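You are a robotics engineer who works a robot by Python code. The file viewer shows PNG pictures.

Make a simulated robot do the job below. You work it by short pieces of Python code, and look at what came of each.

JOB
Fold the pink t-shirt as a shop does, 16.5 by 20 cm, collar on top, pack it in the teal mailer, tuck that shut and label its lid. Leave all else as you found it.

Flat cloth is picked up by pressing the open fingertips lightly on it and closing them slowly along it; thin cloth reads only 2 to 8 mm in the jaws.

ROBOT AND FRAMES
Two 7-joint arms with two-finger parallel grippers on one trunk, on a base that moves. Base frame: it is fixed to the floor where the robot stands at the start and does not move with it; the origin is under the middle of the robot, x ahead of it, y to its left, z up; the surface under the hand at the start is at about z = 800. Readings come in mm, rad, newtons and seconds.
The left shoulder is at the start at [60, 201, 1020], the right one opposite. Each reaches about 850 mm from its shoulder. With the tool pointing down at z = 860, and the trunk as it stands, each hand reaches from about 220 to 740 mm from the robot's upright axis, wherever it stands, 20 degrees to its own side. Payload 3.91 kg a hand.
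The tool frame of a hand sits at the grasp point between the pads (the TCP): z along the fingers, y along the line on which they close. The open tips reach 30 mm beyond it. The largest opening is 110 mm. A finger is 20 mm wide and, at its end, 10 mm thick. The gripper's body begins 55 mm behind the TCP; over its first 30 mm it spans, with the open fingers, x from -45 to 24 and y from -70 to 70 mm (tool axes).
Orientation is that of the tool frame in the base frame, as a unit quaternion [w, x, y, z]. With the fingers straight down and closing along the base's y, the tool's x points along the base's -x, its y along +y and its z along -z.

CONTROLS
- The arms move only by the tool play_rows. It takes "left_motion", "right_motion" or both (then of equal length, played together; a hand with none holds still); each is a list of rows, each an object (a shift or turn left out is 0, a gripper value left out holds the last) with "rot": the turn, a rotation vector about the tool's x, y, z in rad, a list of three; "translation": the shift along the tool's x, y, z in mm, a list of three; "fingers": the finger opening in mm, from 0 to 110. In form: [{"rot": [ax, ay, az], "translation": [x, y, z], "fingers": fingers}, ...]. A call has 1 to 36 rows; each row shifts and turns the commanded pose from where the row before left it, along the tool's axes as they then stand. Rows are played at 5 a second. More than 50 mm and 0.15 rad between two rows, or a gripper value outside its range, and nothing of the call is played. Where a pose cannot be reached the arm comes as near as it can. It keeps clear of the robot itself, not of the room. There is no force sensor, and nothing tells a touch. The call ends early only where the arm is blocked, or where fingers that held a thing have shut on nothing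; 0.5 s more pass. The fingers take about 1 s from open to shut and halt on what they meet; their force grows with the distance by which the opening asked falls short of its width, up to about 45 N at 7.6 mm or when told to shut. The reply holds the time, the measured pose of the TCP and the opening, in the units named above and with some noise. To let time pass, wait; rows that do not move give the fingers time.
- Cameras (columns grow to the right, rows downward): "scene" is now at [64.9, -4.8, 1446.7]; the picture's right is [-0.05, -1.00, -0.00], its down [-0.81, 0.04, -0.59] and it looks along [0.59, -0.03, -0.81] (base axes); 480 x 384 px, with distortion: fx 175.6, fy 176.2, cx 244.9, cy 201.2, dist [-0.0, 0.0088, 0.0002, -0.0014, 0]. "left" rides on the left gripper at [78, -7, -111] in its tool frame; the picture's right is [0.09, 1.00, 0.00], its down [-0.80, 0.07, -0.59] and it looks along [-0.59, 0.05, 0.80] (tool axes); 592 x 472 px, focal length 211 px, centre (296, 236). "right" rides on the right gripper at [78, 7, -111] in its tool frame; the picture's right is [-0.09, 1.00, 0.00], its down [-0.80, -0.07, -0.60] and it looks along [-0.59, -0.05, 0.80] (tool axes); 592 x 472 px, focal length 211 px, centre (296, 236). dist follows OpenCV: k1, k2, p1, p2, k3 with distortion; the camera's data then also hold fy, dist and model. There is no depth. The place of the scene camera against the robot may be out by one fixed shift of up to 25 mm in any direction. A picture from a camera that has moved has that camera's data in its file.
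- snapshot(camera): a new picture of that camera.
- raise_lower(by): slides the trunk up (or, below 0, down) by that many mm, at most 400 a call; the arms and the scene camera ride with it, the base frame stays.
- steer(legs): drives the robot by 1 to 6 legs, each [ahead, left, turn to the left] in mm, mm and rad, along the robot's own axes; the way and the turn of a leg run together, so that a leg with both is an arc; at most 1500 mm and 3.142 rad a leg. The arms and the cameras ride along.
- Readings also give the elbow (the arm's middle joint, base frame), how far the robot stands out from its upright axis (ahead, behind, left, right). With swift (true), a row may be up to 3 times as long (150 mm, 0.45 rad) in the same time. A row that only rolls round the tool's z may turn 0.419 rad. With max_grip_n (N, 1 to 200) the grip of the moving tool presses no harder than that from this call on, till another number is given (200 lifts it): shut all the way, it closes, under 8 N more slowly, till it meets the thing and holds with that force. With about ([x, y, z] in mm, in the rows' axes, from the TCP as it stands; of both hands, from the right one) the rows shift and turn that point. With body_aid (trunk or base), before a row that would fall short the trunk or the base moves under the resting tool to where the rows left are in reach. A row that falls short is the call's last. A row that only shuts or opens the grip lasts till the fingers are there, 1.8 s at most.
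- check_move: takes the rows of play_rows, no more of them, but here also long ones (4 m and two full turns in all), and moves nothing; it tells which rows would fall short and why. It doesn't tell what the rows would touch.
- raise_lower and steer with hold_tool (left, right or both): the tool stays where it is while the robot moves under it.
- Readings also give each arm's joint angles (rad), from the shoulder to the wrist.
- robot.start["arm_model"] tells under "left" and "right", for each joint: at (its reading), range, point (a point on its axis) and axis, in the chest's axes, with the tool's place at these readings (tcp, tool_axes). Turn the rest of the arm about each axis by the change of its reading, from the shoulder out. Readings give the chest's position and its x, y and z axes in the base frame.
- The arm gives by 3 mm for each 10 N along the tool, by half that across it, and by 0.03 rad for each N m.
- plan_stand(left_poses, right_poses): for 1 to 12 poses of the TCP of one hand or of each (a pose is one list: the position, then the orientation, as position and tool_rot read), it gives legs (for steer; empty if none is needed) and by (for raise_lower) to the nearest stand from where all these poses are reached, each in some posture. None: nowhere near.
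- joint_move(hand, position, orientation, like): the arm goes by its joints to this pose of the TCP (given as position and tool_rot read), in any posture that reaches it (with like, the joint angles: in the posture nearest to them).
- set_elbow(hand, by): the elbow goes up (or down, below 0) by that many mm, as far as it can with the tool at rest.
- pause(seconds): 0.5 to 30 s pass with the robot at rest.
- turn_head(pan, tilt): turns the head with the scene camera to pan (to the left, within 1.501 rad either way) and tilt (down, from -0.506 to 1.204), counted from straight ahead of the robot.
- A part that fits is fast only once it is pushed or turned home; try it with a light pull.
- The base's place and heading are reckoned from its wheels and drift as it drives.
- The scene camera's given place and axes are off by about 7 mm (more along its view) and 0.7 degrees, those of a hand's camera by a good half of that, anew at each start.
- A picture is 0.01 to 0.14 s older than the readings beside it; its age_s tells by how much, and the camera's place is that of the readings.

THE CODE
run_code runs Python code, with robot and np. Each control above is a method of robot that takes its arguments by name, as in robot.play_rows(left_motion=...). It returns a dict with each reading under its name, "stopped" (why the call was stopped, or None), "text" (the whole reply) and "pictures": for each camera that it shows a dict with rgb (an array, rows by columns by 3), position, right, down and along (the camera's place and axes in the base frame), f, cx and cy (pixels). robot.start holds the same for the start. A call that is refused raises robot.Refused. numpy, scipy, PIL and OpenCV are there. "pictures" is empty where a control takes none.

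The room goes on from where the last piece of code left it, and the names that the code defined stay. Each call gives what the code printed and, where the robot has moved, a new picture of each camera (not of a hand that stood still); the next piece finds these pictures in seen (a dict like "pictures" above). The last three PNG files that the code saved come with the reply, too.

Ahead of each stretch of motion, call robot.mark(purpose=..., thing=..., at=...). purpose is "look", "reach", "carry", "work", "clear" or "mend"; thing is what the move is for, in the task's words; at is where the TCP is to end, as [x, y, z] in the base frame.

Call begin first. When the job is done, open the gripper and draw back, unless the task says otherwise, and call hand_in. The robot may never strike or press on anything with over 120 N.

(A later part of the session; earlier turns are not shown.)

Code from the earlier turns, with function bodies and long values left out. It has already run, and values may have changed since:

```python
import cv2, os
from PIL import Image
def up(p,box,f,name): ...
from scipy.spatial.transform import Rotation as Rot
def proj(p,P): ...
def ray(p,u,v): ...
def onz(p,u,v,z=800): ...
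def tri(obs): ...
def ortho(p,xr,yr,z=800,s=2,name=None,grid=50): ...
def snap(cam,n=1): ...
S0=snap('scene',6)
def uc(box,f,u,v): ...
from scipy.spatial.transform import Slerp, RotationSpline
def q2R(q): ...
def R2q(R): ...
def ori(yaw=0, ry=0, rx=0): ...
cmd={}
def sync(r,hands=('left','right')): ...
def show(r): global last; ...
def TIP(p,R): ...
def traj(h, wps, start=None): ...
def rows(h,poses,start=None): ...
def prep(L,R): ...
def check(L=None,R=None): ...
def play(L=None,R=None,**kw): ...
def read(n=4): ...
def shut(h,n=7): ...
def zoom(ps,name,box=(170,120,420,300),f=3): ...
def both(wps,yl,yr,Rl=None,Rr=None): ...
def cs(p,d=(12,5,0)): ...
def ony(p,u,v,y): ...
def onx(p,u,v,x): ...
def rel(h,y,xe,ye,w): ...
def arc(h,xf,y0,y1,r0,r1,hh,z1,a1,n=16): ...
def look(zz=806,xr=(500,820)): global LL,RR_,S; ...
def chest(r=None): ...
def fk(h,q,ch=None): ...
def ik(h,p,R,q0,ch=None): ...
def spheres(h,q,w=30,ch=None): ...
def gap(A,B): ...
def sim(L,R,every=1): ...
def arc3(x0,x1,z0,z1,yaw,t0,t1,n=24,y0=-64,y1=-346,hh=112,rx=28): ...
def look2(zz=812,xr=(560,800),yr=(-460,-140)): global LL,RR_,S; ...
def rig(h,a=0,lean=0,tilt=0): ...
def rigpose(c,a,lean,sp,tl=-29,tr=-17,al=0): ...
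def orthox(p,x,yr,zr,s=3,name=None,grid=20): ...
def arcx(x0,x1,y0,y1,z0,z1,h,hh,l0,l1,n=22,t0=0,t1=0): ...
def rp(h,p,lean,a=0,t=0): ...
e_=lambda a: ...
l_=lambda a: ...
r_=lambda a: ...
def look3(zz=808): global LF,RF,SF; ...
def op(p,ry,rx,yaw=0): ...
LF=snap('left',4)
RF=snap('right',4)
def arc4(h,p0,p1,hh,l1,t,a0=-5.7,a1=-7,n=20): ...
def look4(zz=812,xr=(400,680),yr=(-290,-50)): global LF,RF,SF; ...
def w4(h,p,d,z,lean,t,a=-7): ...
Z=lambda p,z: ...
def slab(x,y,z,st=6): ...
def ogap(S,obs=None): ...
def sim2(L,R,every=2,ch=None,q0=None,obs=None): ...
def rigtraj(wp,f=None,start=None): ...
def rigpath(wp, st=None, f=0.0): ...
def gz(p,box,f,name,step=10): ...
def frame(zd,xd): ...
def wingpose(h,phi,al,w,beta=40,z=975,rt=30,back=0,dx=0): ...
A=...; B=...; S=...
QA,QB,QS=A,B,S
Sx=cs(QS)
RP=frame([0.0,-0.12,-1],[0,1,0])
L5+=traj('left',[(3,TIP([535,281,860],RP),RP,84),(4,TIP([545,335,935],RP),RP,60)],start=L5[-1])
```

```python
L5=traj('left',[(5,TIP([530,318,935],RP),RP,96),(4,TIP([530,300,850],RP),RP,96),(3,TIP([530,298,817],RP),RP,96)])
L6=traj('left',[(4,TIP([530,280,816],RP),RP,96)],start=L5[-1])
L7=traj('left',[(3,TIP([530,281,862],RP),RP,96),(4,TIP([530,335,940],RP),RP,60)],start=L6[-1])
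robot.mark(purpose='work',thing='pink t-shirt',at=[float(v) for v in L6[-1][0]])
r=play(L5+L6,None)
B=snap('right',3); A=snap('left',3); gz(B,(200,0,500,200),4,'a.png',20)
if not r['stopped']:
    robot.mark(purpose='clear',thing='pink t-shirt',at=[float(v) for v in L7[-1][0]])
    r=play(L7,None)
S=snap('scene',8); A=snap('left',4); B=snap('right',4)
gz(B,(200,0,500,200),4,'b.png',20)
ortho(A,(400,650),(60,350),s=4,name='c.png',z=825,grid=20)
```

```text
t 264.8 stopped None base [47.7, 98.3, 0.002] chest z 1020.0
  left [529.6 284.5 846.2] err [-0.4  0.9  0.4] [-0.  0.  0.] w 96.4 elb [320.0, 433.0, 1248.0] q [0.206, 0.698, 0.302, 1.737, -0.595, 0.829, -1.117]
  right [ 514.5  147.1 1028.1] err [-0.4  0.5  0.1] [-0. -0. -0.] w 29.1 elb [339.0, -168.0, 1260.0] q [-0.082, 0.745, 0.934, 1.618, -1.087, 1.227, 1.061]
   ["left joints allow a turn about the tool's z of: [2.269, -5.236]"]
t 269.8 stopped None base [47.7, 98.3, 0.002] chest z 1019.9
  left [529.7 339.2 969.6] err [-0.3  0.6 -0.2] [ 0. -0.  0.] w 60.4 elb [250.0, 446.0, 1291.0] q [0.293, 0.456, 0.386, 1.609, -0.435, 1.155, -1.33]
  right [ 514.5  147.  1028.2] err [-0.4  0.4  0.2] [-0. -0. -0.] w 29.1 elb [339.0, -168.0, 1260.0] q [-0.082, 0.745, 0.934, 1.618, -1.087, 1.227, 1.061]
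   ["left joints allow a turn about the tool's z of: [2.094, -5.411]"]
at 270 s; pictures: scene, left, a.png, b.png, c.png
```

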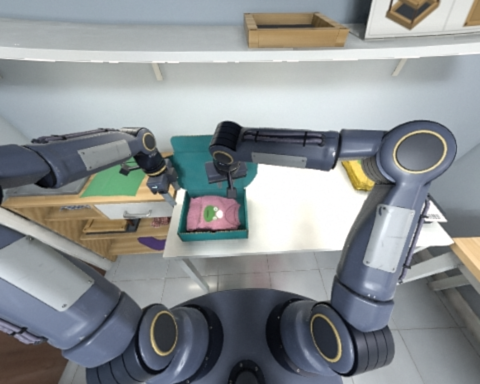

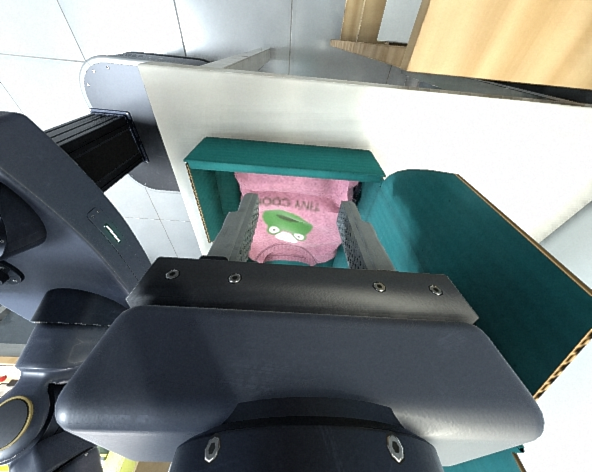

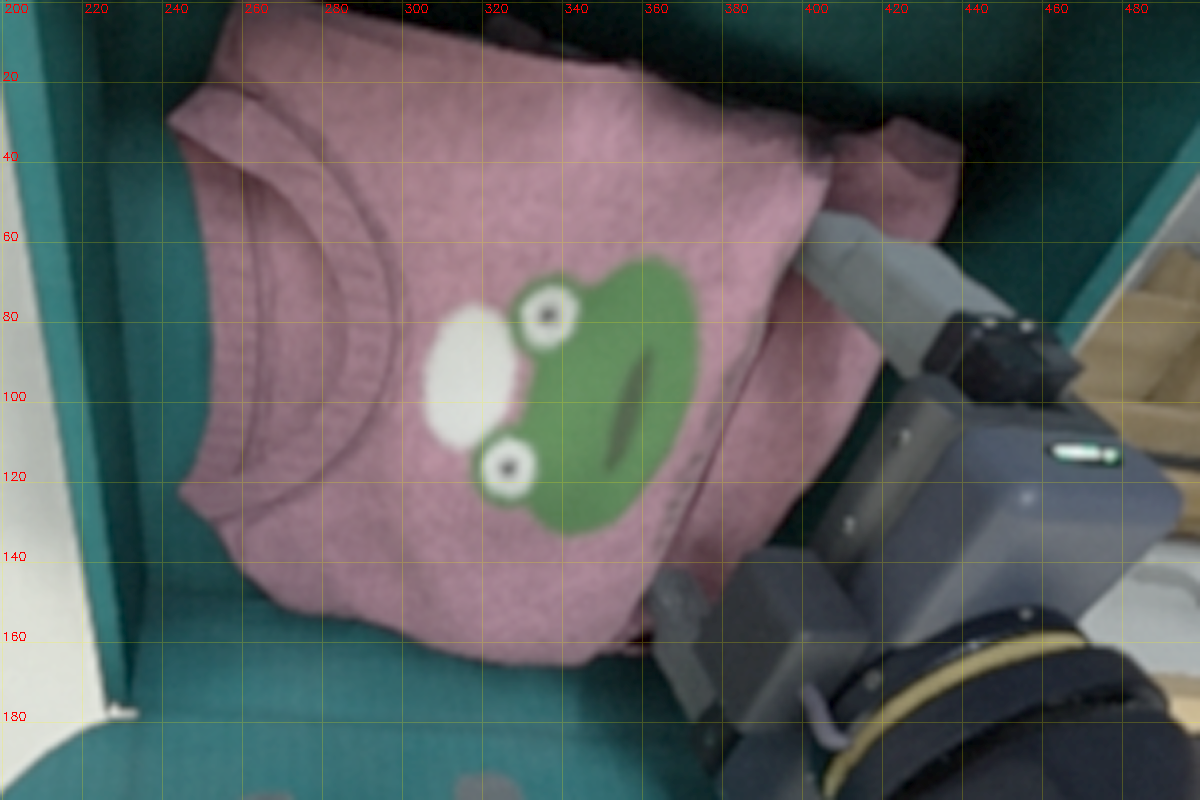

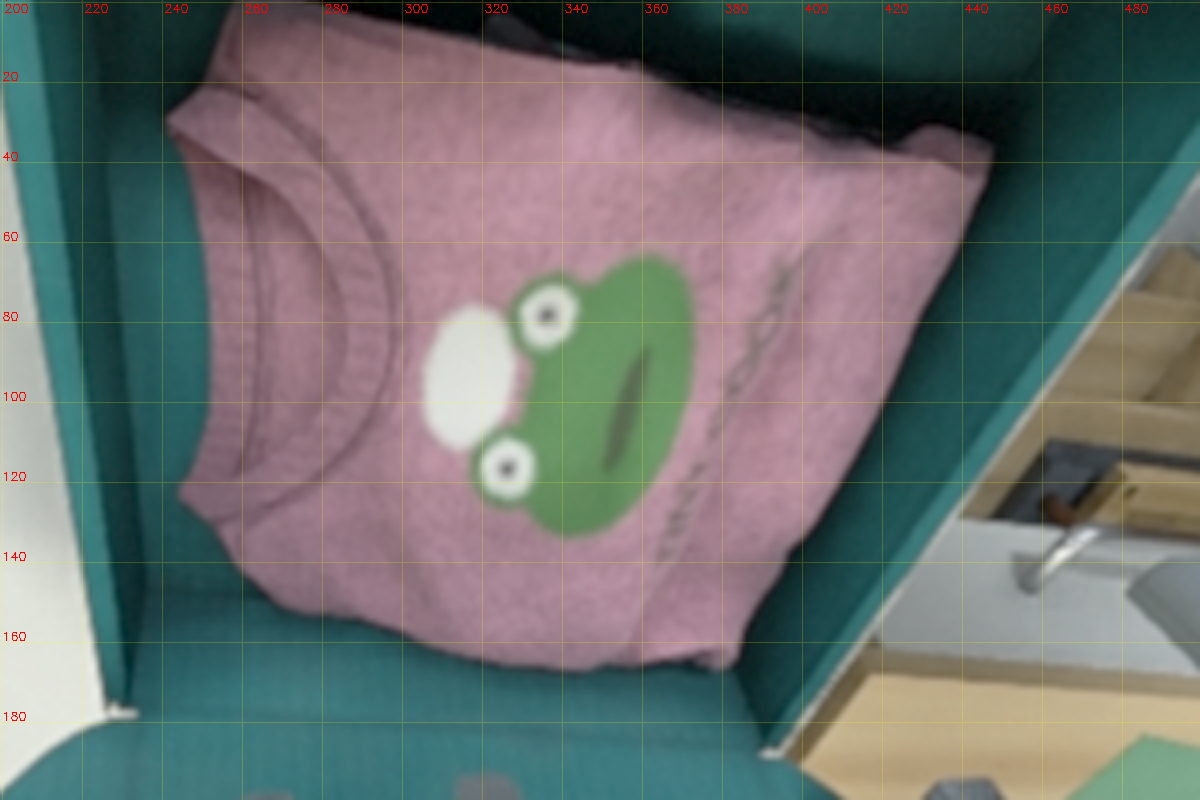

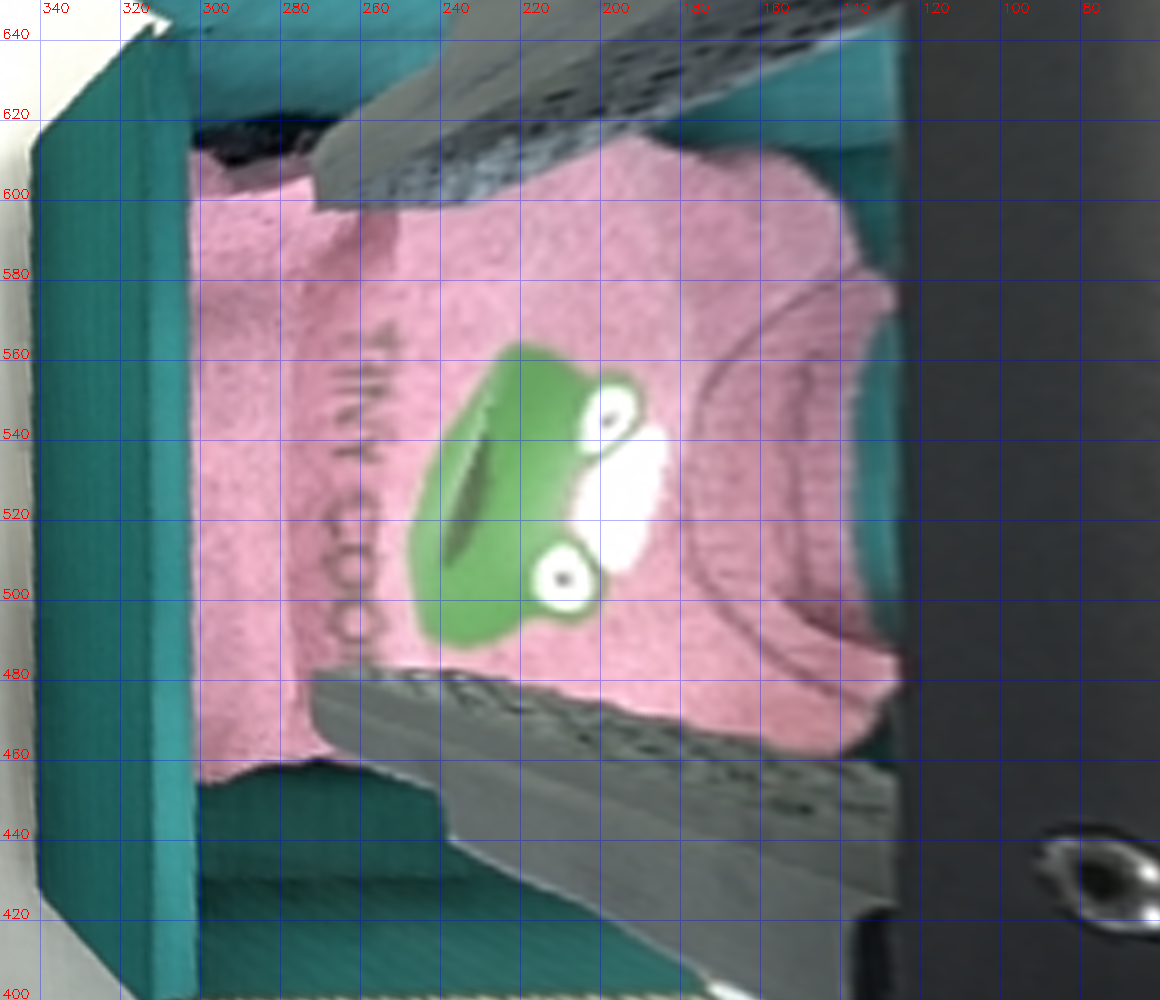

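```python
QA2,QB2,QS2=A,B,S
gz(QS2,(170,180,255,245),14,'a.png',10)
gz(QA2,(340,140,592,420),4,'b.png',20)
Bq=QB2.copy(); Bq['rgb']=(255*(QB2['rgb']/255.)**.6).astype(np.uint8)
ortho(Bq,(400,650),(60,350),s=4,name='c.png',z=822,grid=20)
```

```text
at 270 s; pictures: a.png, b.png, c.png
```

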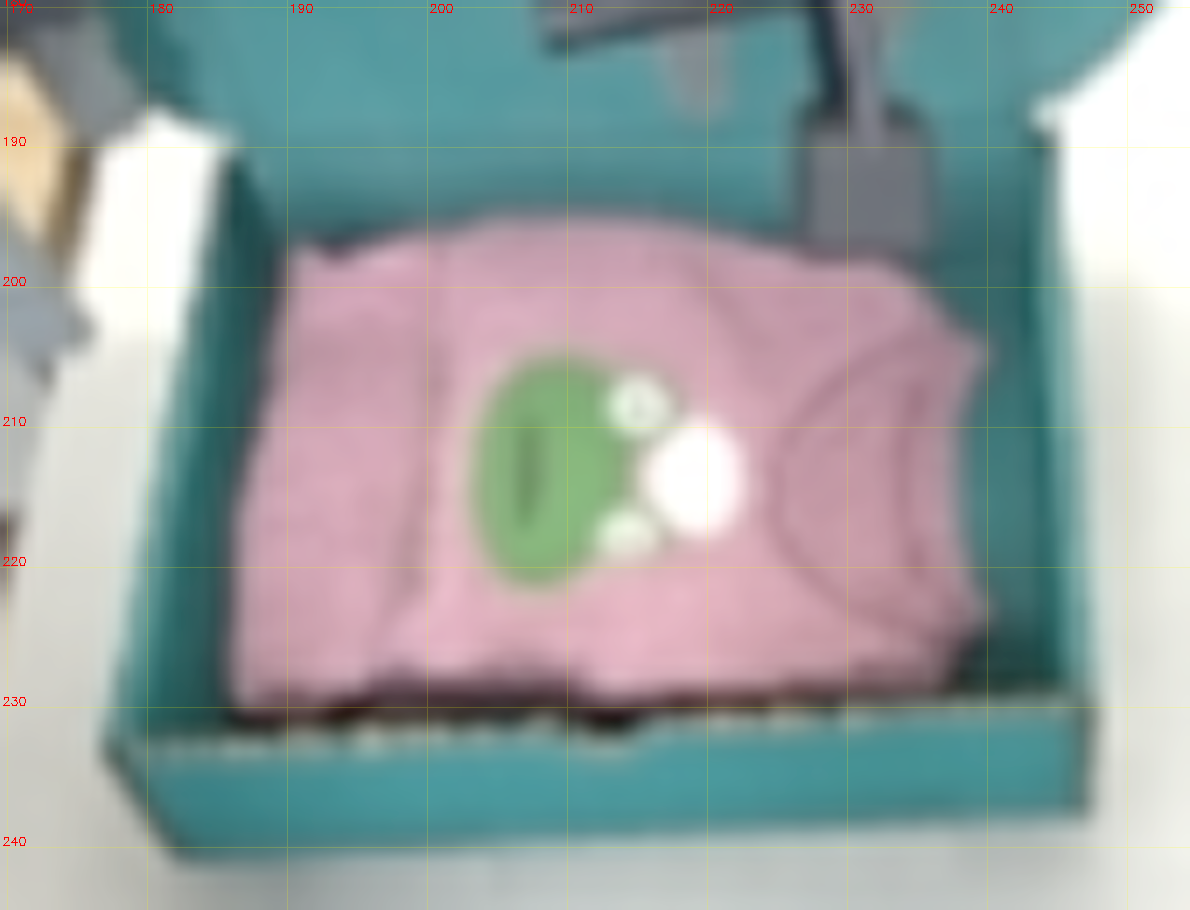

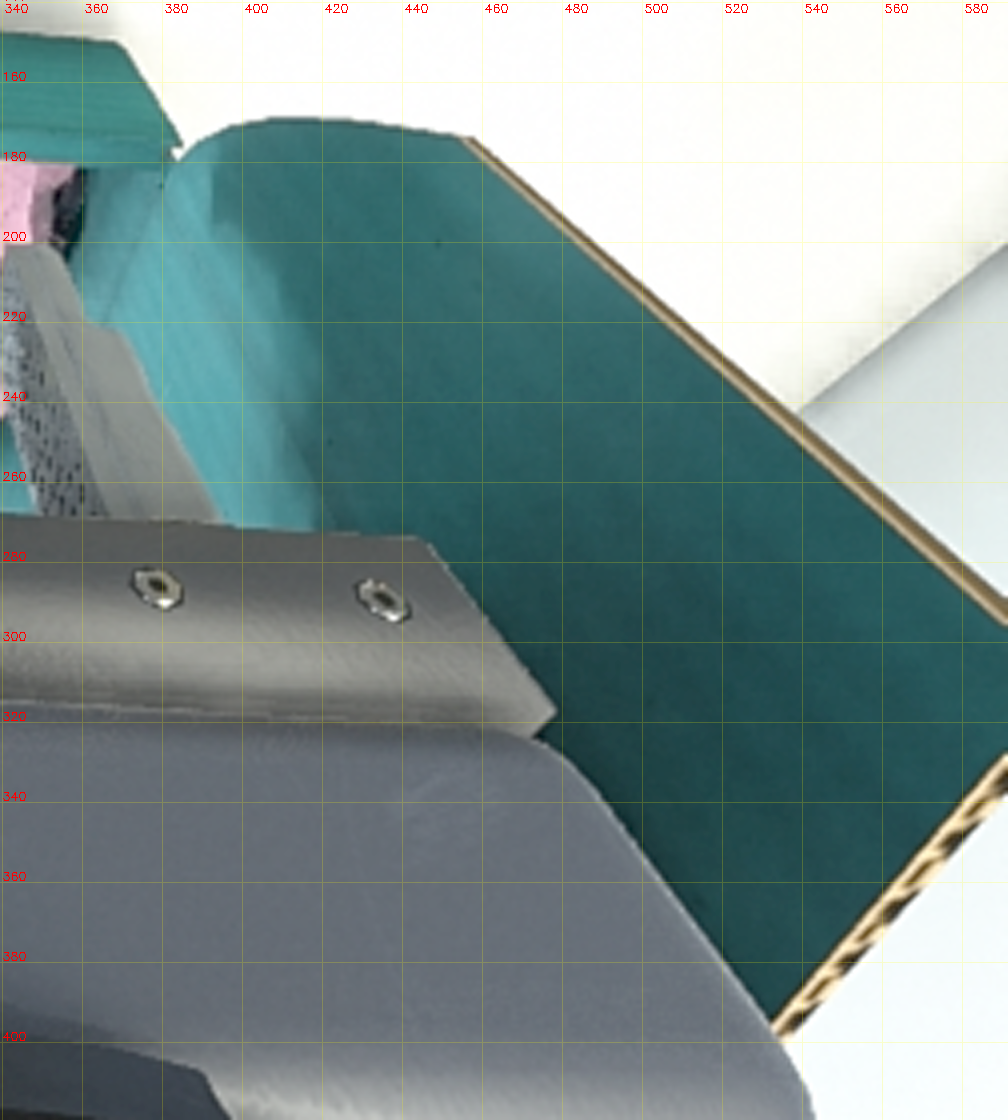

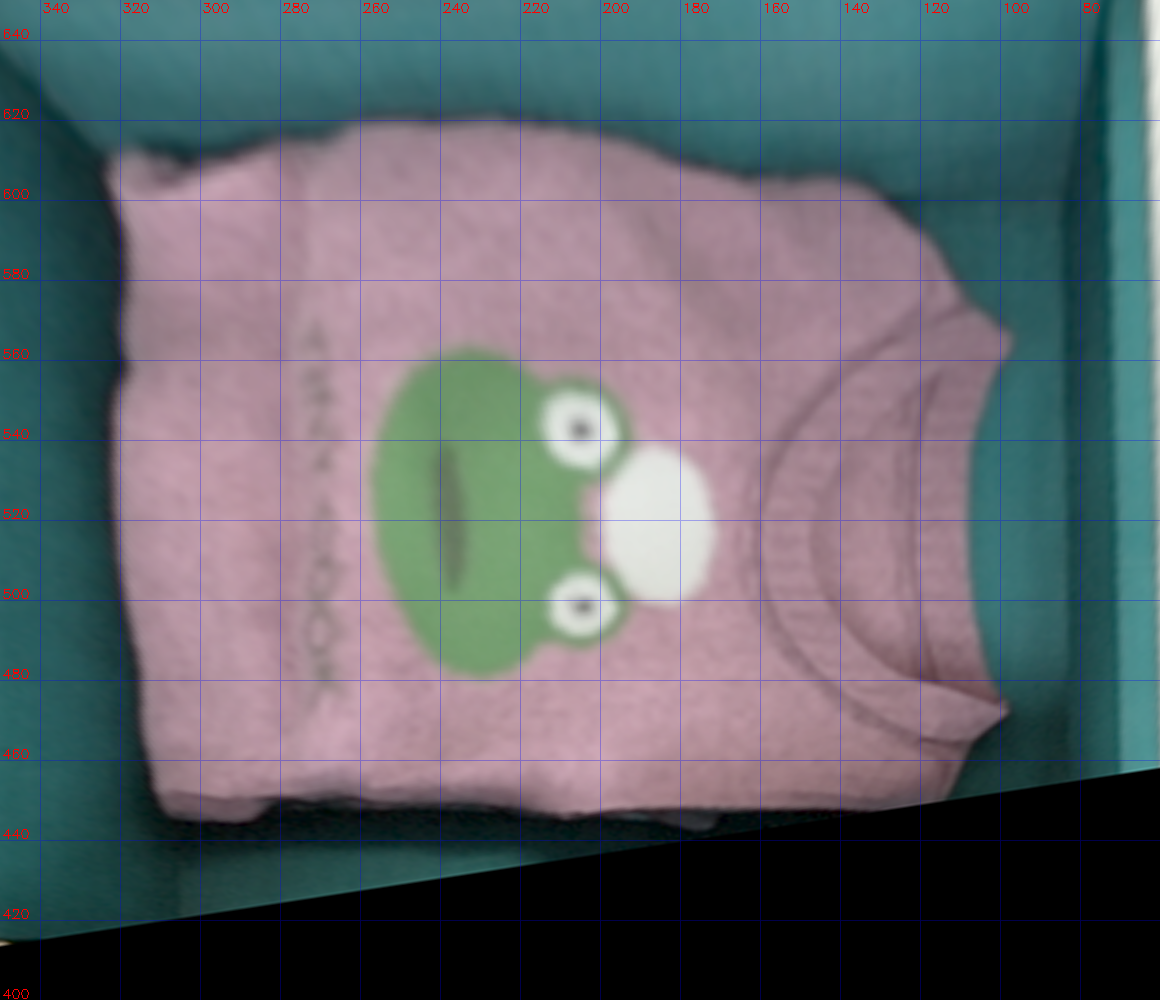

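```python
def prof(p,x,y0,y1,z,n=61):
    P=np.array([[x,y,z] for y in np.linspace(y0,y1,n)]); uv=proj(p,P).astype(np.float32)
    return P[:,1],cv2.remap(p['rgb'].astype(np.float32),uv[None,:,0],uv[None,:,1],cv2.INTER_LINEAR)[0]
Sx=cs(QS2)
for x in (465,500,540,590):
    out=[]
    for p in (Sx,QB2):
        y,c=prof(p,x,280,350,822,141); d=c[:,0]-c[:,1]; th=(d[:20].mean()+d[-25:].mean())/2
        out.append(y[np.argmax(d<th)])
    (ys,yb)=out; cs_,cb=Sx['position'],QB2['position']
    print(x,'edge in z=822 plane',ys,yb,'slopes',(ys-cs_[1])/(cs_[2]-822),(yb-cb[1])/(cb[2]-822))
for p,rg in ((Sx,(315,345)),(QB2,(315,345))):
    y,c=prof(p,520,*rg,867,31); print(np.c_[y,c].round().astype(int)[::2].T)
print(tri([(QA2,456.5,174.5),(QA,315.5,136.5)]),tri([(QA2,384,176),(QA,298.5,154)]))
```

```text
465 edge in z=822 plane 320.5 315.0 slopes 0.3516413130504404 0.6750264924055106
500 edge in z=822 plane 324.0 319.5 slopes 0.3572457966373099 0.6909219357117629
540 edge in z=822 plane 324.0 323.0 slopes 0.3572457966373099 0.7032850582832924
590 edge in z=822 plane 322.5 320.0 slopes 0.3548438751000801 0.6926880960791242
[[315 317 319 321 323 325 327 329 331 333 335 337 339 341 343 345]
 [ 24  22  21  25  29  43  58  77  99 135 171 192 210 213 215 216]
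 [ 58  61  63  71  78  93 110 123 139 166 193 206 217 217 217 216]
 [ 59  61  63  71  78  92 107 120 134 161 186 198 208 208 207 206]]
[[315 317 319 321 323 325 327 329 331 333 335 337 339 341 343 345]
 [ 15  16  14  16  28  32  35  59 119 142 136 136 137 137 137 138]
 [ 52  53  51  56  76  85  86  95 137 149 143 144 144 145 145 145]
 [ 53  54  52  58  76  85  85  93 133 148 142 144 144 145 144 145]]
(array([622.4, 378.3, 954.4]), [array([-0.6,  1.3]), array([-0.3, -0.8])]) (array([622. , 332.7, 867.6]), [array([0., 0.]), array([-0., -0.])])
at 270 s; pictures: none, as the robot has not moved
```

```python
pics={k:v for k,v in globals().items() if isinstance(v,dict) and 'rgb' in v and 'position' in v}
for k,v in pics.items(): print(k,v['rgb'].shape[:2],np.round(v['position']),end=' | ')
a=ortho(cs(S0),(330,960),(-720,100),s=1.5,z=803,grid=50,name='a.png')
b=ortho(cs(QS2),(600,920),(-680,-400),s=3,z=850,grid=20,name='b.png')
a=ortho(LF,(400,680),(-290,-50),s=3,z=812,grid=20);b=ortho(RF,(400,680),(-290,-50),s=3,z=812,grid=20)
Image.fromarray(np.hstack([a,b])).save('c.png')
```

```text
p (472, 592) [ 403.  124. 1105.] | S0 (384, 480) [  65.   -5. 1447.] | L0 (472, 592) [ 341.  148. 1055.] | R0 (472, 592) [ 312. -206. 1109.] | S1 (384, 480) [ 172. -219. 1447.] | S3 (384, 480) [ 171. -219. 1447.] | S (384, 480) [ 114.   96. 1446.] | R5 (472, 592) [ 757. -468.  997.] | R6 (472, 592) [ 502. -400.  973.] | R7 (472, 592) [ 731. -406.  954.] | LL (472, 592) [585. -32. 903.] | RR_ (472, 592) [ 619. -308.  968.] | R8 (472, 592) [ 705. -406. 1038.] | L8 (472, 592) [ 712. -140. 1027.] | S8 (384, 480) [ 174. -219. 1448.] | L9 (472, 592) [ 452. -111. 1132.] | R9 (472, 592) [ 451. -467. 1088.] | S9 (384, 480) [ 172. -219. 1447.] | LA (472, 592) [ 633.  -54. 1042.] | RA (472, 592) [ 632.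 -380. 1042.] | SA (384, 480) [ 173. -219. 1446.] | SB (384, 480) [ 173. -218. 1447.] | LB (472, 592) [ 557.  -33. 1086.] | SC (384, 480) [ 172. -218. 1447.] | LC (472, 592) [ 437.  -26. 1012.] | RC (472, 592) [ 417. -346. 1014.] | SD (384, 480) [ 174. -218. 1446.] | LD (472, 592) [ 743.  -25. 1006.] | RD_ (472, 592) [ 743. -341. 1011.] | LE (472, 592) [658. -85. 997.] | RE (472, 592) [ 424. -132. 1021.] | LF (472, 592) [ 603.   -0. 1006.] | RF (472, 592) [ 568. -302. 1046.] | SF (384, 480) [ 173. -218. 1447.] | A (472, 592) [ 524.  430. 1071.] | B (472, 592) [ 403.  124. 1105.] | HS (384, 480) [ 172. -220. 1446.] | HA (472, 592) [ 595. -384. 1165.] | HB (472, 592) [ 331. -381. 1086.] | Sx (384, 480) [ 126.  101. 1446.] | TA (472, 592) [ 626. -102.  986.] | TB (472, 592) [ 362. -101.  907.] | TS (384, 480) [ 172. -218. 1447.] | MA (472, 592) [ 578.   18. 1169.] | MB (472, 592) [ 326.   17. 1066.] | MS (384, 480) [ 114.   94. 1446.] | PA (472, 592) [582. 284. 991.] | PB (472, 592) [330. 282. 887.] | PS (384, 480) [ 114.   96. 1446.] | QA (472, 592) [ 548.  459. 1161.] | QB (472, 592) [ 403.  124. 1106.] | QS (384, 480) [ 114.   96. 1446.] | QA2 (472, 592) [ 524.  430. 1071.] | QB2 (472, 592) [ 403.  124. 1105.] | QS2 (384, 480) [ 114.   96. 1446.] | Bq (472, 592) [ 403.  124. 1105.] |
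at 270 s; pictures: a.png, b.png, c.png
```

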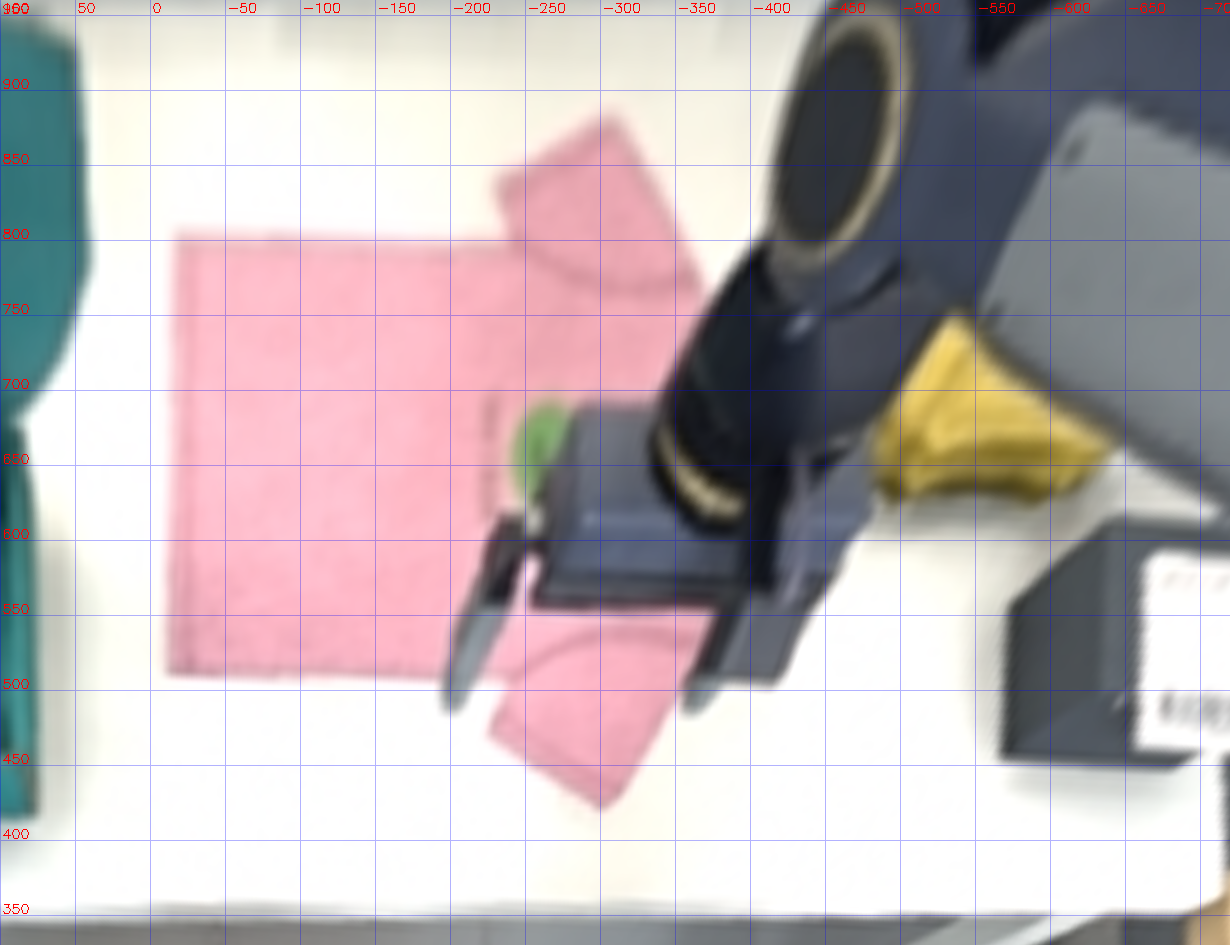

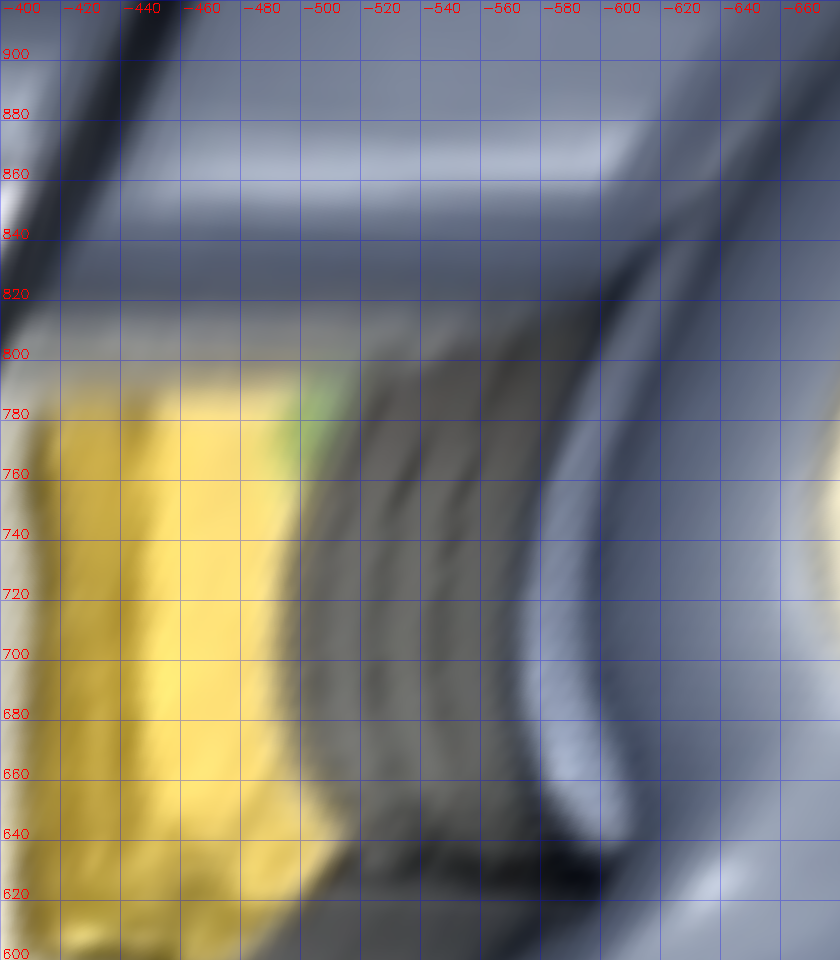

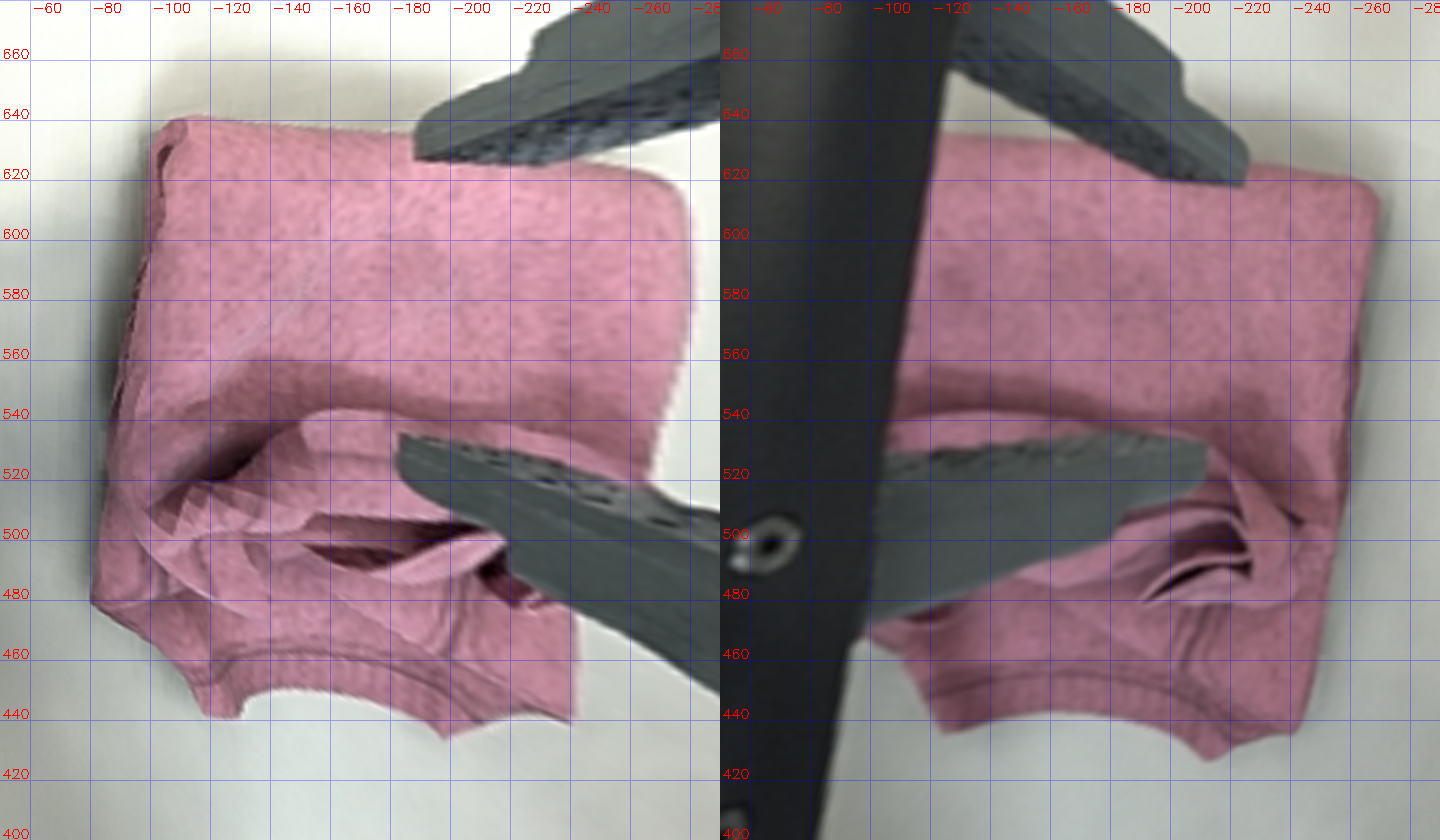

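```python
def RP2(c,f,lean=0,sp=100,tl=24,tr=33):
    l,r=rigpose(c,-90,lean,sp,tl,tr); return [l[0],l[1],f],[r[0],r[1],f]
l1,r1=RP2([521,281,915],40,0); l2,r2=RP2([523,283,845],40,0); l3,r3=RP2([523,284.5,814],40,0)
print(np.degrees((cmd['left'][1].inv()*l1[1]).magnitude()))
Rm=Slerp([0,1],Rot.concatenate([cmd['left'][1],l1[1]]))(0.5)
L8=traj('left',[(6,TIP([540,318,950],Rm),Rm,45),(6,*l1),(3,*l2),(3,*l3)])
R8=traj('right',[(6,TIP([485,200,975],r1[1]),r1[1],40),(6,*r1),(3,*r2),(3,*r3)])
c=check(L8,R8); sim2(L8,R8,every=1)
```

```text
94.0548429851937
left 18 rows; max step 28.2 0.137
right 18 rows; max step 27.3 0.055
every row is in reach
0 (86, 'wrist', 'body') L (19, 'body', 'lwing') R (88, 'body', 'lid') err 0.0 0.0 q4-7 [ 1.6 -0.5  1.2 -1.4] [ 1.7 -1.1  1.2  1.2]
1 (73, 'wrist', 'body') L (21, 'body', 'lid') R (101, 'finger', 'lid') err 0.0 0.0 q4-7 [ 1.6 -0.5  1.1 -1.5] [ 1.7 -1.2  1.2  1.3]
2 (60, 'wrist', 'body') L (24, 'body', 'lid') R (110, 'finger', 'lid') err 0.0 0.0 q4-7 [ 1.7 -0.6  1.1 -1.6] [ 1.7 -1.2  1.2  1.4]
3 (48, 'wrist', 'body') L (28, 'body', 'lid') R (117, 'finger', 'lid') err 0.0 0.0 q4-7 [ 1.7 -0.6  1.1 -1.7] [ 1.7 -1.3  1.2  1.5]
4 (37, 'wrist', 'body') L (33, 'body', 'lid') R (124, 'finger', 'lid') err 0.0 0.0 q4-7 [ 1.7 -0.7  1.1 -1.7] [ 1.7 -1.3  1.2  1.6]
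5 (26, 'wrist', 'body') L (38, 'body', 'lid') R (121, 'finger', 'front') err 0.0 0.0 q4-7 [ 1.7 -0.7  1.  -1.8] [ 1.7 -1.3  1.2  1.7]
6 (16, 'wrist', 'body') L (30, 'cam', 'lid') R (114, 'finger', 'front') err 0.0 0.0 q4-7 [ 1.8 -0.8  1.  -1.9] [ 1.7 -1.3  1.3  1.7]
7 (10, 'wrist', 'body') L (18, 'cam', 'lid') R (105, 'finger', 'front') err 0.0 0.0 q4-7 [ 1.8 -0.8  1.  -2. ] [ 1.7 -1.4  1.3  1.7]
8 (13, 'wrist', 'body') L (11, 'cam', 'lid') R (94, 'finger', 'lwall') err 0.0 0.0 q4-7 [ 1.8 -0.9  0.9 -2. ] [ 1.7 -1.4  1.3  1.8]
9 (12, 'fore', 'fore') L (8, 'cam', 'lid') R (78, 'finger', 'lwall') err 0.0 0.0 q4-7 [ 1.8 -0.9  0.9 -2.1] [ 1.6 -1.4  1.3  1.8]
10 (6, 'fore', 'fore') L (7, 'cam', 'lid') R (63, 'finger', 'lwall') err 0.0 0.0 q4-7 [ 1.9 -1.   0.8 -2.2] [ 1.6 -1.4  1.3  1.8]
11 (6, 'fore', 'fore') L (9, 'cam', 'lid') R (48, 'finger', 'lwall') err 0.0 0.0 q4-7 [ 1.9 -1.1  0.7 -2.3] [ 1.6 -1.4  1.3  1.8]
12 (11, 'fore', 'fore') L (8, 'cam', 'lid') R (28, 'finger', 'lwall') err 0.0 0.0 q4-7 [ 1.9 -1.1  0.7 -2.2] [ 1.6 -1.5  1.2  1.9]
13 (16, 'fore', 'fore') L (7, 'finger', 'lwall') R (6, 'finger', 'lwall') err 0.0 0.0 q4-7 [ 1.9 -1.2  0.6 -2.1] [ 1.6 -1.5  1.2  1.9]
14 (18, 'wrist', 'body') L (3, 'finger', 'lwall') R (3, 'finger', 'lwall') err 0.0 0.0 q4-7 [ 1.9 -1.3  0.6 -2. ] [ 1.6 -1.6  1.2  2. ]
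15 (18, 'wrist', 'body') L (3, 'finger', 'lwall') R (3, 'finger', 'lwall') err 0.0 0.0 q4-7 [ 1.9 -1.4  0.6 -2. ] [ 1.6 -1.6  1.2  2. ]
16 (18, 'wrist', 'body') L (2, 'finger', 'lwall') R (2, 'finger', 'lwall') err 0.0 0.0 q4-7 [ 1.9 -1.4  0.5 -2. ] [ 1.6 -1.6  1.1  2. ]
17 (18, 'wrist', 'body') L (2, 'finger', 'lwall') R (2, 'finger', 'lwall') err 0.0 0.0 q4-7 [ 1.9 -1.4  0.5 -1.9] [ 1.6 -1.6  1.1  2. ]
at 270 s; pictures: scene
```

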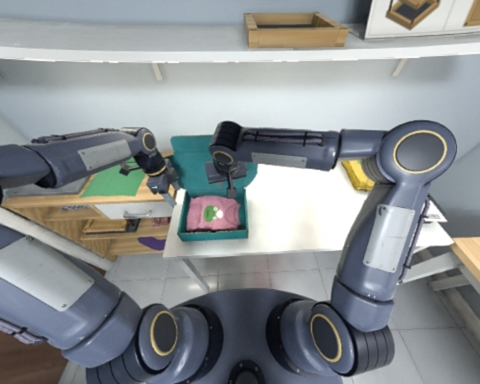

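```python
l1,_=RP2([520,283,910],40,0,tl=24); _,r1=RP2([517,250,900],40,0,tr=37)
l2,_=RP2([523,282.5,848],40,0); _,r2=RP2([522,279,850],40,0,tr=35)
l3,r3=RP2([523,283.5,814],40,0,tr=34)
L8=traj('left',[(6,TIP([540,320,950],Rm),Rm,45),(6,*l1),(3,*l2),(3,*l3)])
R8=traj('right',[(6,TIP([480,185,965],r1[1]),r1[1],40),(6,*r1),(3,*r2),(3,*r3)])
c=check(L8,R8); sim2(L8,R8,every=1)
```

```text
left 18 rows; max step 24.2 0.137
right 18 rows; max step 21.1 0.063
every row is in reach
0 (89, 'wrist', 'body') L (19, 'body', 'lwing') R (90, 'body', 'lid') err 0.0 0.0 q4-7 [ 1.6 -0.5  1.2 -1.4] [ 1.7 -1.1  1.2  1.2]
1 (80, 'wrist', 'body') L (21, 'body', 'lid') R (104, 'finger', 'lid') err 0.0 0.0 q4-7 [ 1.6 -0.5  1.1 -1.5] [ 1.7 -1.2  1.2  1.3]
2 (72, 'wrist', 'body') L (24, 'body', 'lid') R (114, 'finger', 'lid') err 0.0 0.0 q4-7 [ 1.7 -0.6  1.1 -1.6] [ 1.8 -1.2  1.2  1.4]
3 (64, 'wrist', 'body') L (28, 'body', 'lid') R (122, 'finger', 'lid') err 0.0 0.0 q4-7 [ 1.7 -0.6  1.1 -1.7] [ 1.8 -1.3  1.2  1.6]
4 (56, 'wrist', 'body') L (33, 'body', 'lid') R (117, 'finger', 'front') err 0.0 0.0 q4-7 [ 1.7 -0.7  1.1 -1.7] [ 1.8 -1.4  1.2  1.7]
5 (49, 'wrist', 'body') L (38, 'body', 'lid') R (109, 'finger', 'front') err 0.0 0.0 q4-7 [ 1.7 -0.7  1.  -1.8] [ 1.9 -1.4  1.2  1.8]
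6 (42, 'wrist', 'body') L (31, 'cam', 'lid') R (100, 'finger', 'front') err 0.0 0.0 q4-7 [ 1.8 -0.8  1.  -1.9] [ 1.9 -1.4  1.2  1.8]
7 (35, 'wrist', 'body') L (19, 'cam', 'lid') R (90, 'finger', 'front') err 0.0 0.0 q4-7 [ 1.8 -0.8  1.  -2. ] [ 1.8 -1.5  1.2  1.9]
8 (32, 'wrist', 'body') L (12, 'cam', 'lid') R (80, 'finger', 'front') err 0.0 0.0 q4-7 [ 1.8 -0.9  0.9 -2. ] [ 1.8 -1.5  1.2  1.9]
9 (31, 'wrist', 'body') L (9, 'cam', 'lid') R (69, 'finger', 'front') err 0.0 0.0 q4-7 [ 1.8 -0.9  0.8 -2.1] [ 1.8 -1.5  1.2  1.9]
10 (33, 'wrist', 'body') L (8, 'cam', 'lid') R (59, 'finger', 'front') err 0.0 0.0 q4-7 [ 1.9 -1.   0.8 -2.2] [ 1.8 -1.5  1.2  1.9]
11 (32, 'wrist', 'body') L (10, 'cam', 'lid') R (49, 'finger', 'front') err 0.0 0.0 q4-7 [ 1.9 -1.1  0.7 -2.2] [ 1.7 -1.5  1.2  2. ]
12 (31, 'wrist', 'body') L (9, 'cam', 'lid') R (33, 'finger', 'lwall') err 0.0 0.0 q4-7 [ 1.9 -1.1  0.7 -2.2] [ 1.7 -1.6  1.2  2. ]
13 (26, 'wrist', 'body') L (7, 'finger', 'lwall') R (15, 'finger', 'lwall') err 0.0 0.0 q4-7 [ 1.9 -1.2  0.6 -2.1] [ 1.7 -1.6  1.2  2. ]
14 (22, 'wrist', 'body') L (4, 'finger', 'lwall') R (7, 'finger', 'lwall') err 0.0 0.0 q4-7 [ 1.9 -1.3  0.6 -2.1] [ 1.6 -1.6  1.2  2. ]
15 (21, 'wrist', 'body') L (4, 'finger', 'lwall') R (5, 'finger', 'lwall') err 0.0 0.0 q4-7 [ 1.9 -1.3  0.6 -2. ] [ 1.6 -1.6  1.2  2. ]
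16 (20, 'wrist', 'body') L (3, 'finger', 'lwall') R (3, 'finger', 'lwall') err 0.0 0.0 q4-7 [ 1.9 -1.4  0.6 -2. ] [ 1.6 -1.6  1.2  2. ]
17 (20, 'wrist', 'body') L (3, 'finger', 'lwall') R (3, 'finger', 'lwall') err 0.0 0.0 q4-7 [ 1.9 -1.4  0.5 -1.9] [ 1.6 -1.6  1.2  2. ]
at 270 s; pictures: scene
```

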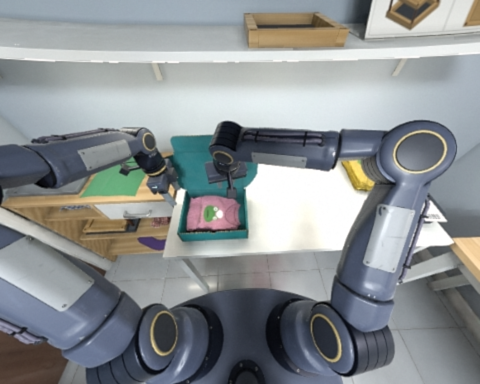

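```python
W=37
l1,_=RP2([520,282,910],W,0,tl=24); _,r1=RP2([517,250,900],W,0,tr=37)
l2,_=RP2([523,282,848],W,0); _,r2=RP2([522,279,850],W,0,tr=35)
l3,r3=RP2([523,282.5,814],W,0,tr=34)
L8=traj('left',[(6,TIP([540,320,950],Rm),Rm,45),(6,*l1),(3,*l2),(3,*l3)])
R8=traj('right',[(6,TIP([480,185,965],r1[1]),r1[1],W),(6,*r1),(3,*r2),(3,*r3)])
robot.mark(purpose='reach',thing='pink t-shirt',at=[float(v) for v in l3[0]])
r=play(L8,R8)
A=snap('left',4); B=snap('right',3)
gz(A,(190,120,510,280),4,'a.png',20)
ortho(A,(500,650),(60,350),s=4,name='b.png',z=815,grid=20)
```

```text
t 274.1 stopped None base [47.7, 98.3, 0.002] chest z 1019.9
  left [560.  281.7 843.2] err [-0.8 -0.8  1.8] [-0. -0. -0.] w 36.9 elb [315.0, 434.0, 1252.0] q [0.211, 0.677, 0.347, 1.941, -1.421, 0.536, -1.936]
  right [456.1 282.9 840. ] err [-0.1  0.4  1.1] [-0. -0.  0.] w 36.9 elb [375.0, 26.0, 1186.0] q [-0.586, 1.232, 0.572, 1.628, -1.641, 1.157, 2.044]
   ["left joints allow a turn about the tool's z of: [1.047, -6.283]", "right joints allow a turn about the tool's z of: [1.396, -2.618]"]
at 274 s; pictures: scene, right, left, a.png, b.png
```

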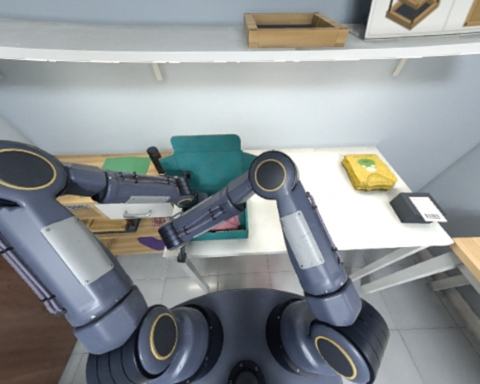

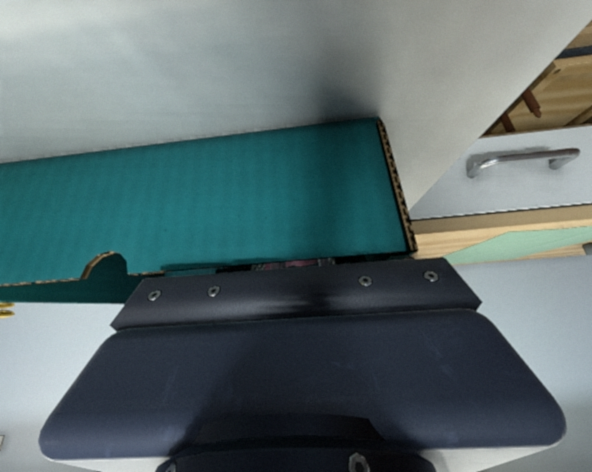

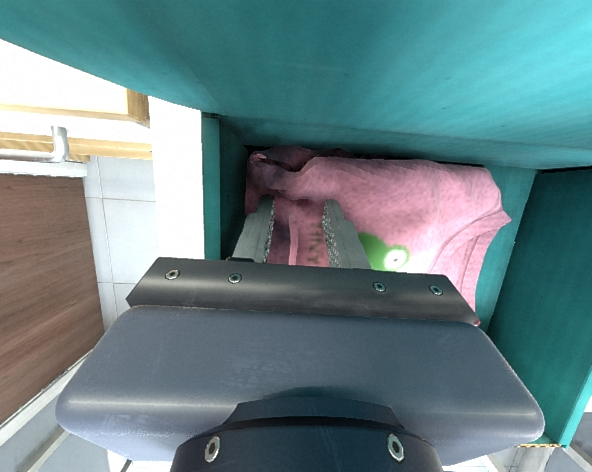

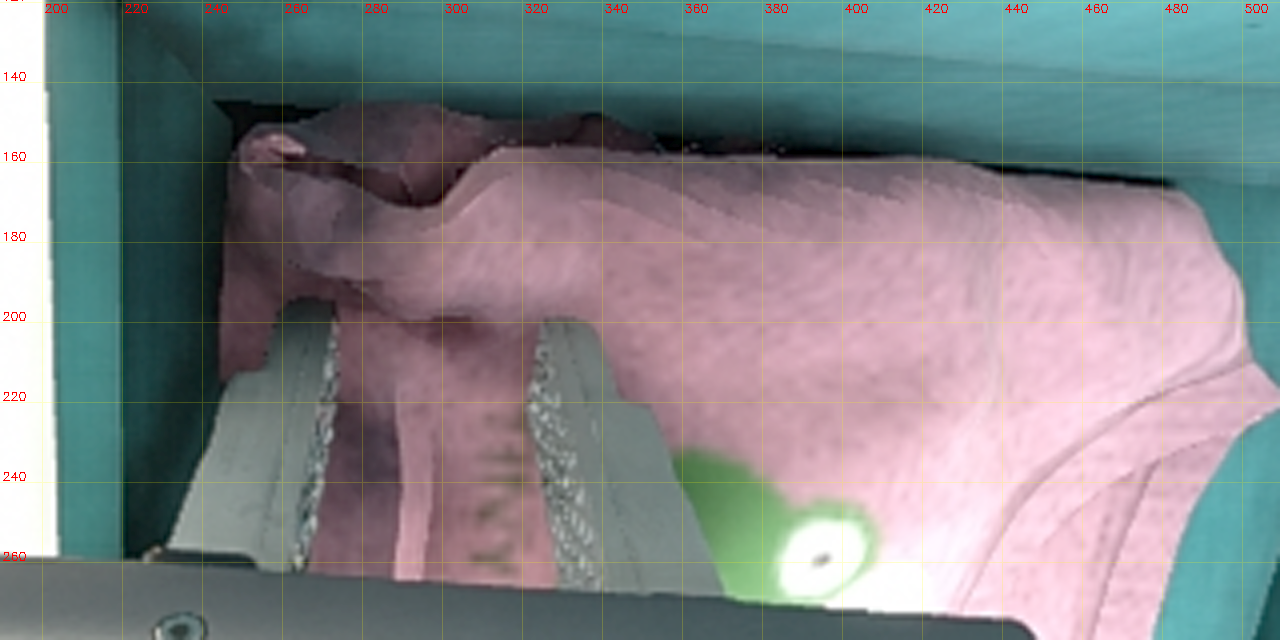

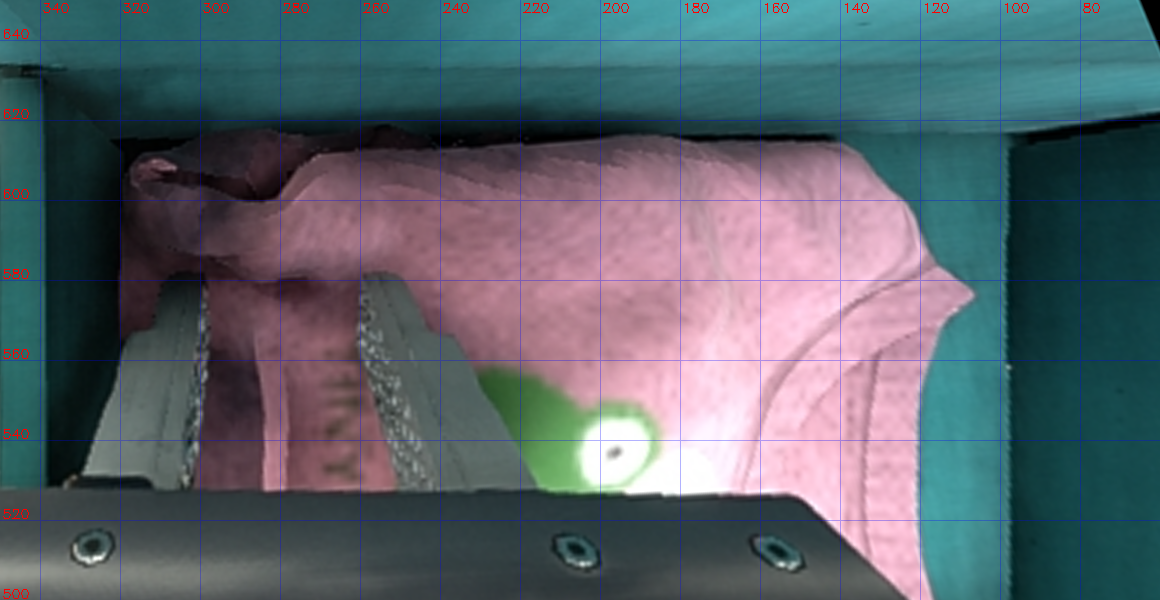

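```python
L9=[];R9=[]
for w,y in [(32,282),(27,279.5),(22,277),(17,274.5),(12,272),(0,270),(0,269.5),(0,269.5)]:
    l,rr=RP2([523,y,814],w,0,tr=34); L9.append(l);R9.append(rr)
robot.mark(purpose='work',thing='pink t-shirt',at=[float(v) for v in L9[-1][0]])
r=play(L9,R9)
A=snap('left',4); B=snap('right',3)
gz(A,(190,120,510,280),4,'a.png',20)
ortho(A,(500,650),(60,350),s=4,name='b.png',z=812,grid=20)
```

```text
t 276.5 stopped None base [47.7, 98.4, 0.002] chest z 1019.8
  left [560.  270.5 842.4] err [-0.8  1.   1. ] [-0.  0. -0.] w 3.9 elb [320.0, 426.0, 1252.0] q [0.175, 0.693, 0.342, 1.939, -1.443, 0.555, -1.885]
  right [456.5 271.  840.1] err [0.3 1.5 1.2] [-0. -0. -0.] w 6.5 elb [376.0, 18.0, 1191.0] q [-0.567, 1.208, 0.565, 1.674, -1.653, 1.143, 2.058]
   ["left joints allow a turn about the tool's z of: [1.047, -6.283]", "right joints allow a turn about the tool's z of: [0.873, -2.618]"]
at 277 s; pictures: scene, right, left, a.png, b.png
```

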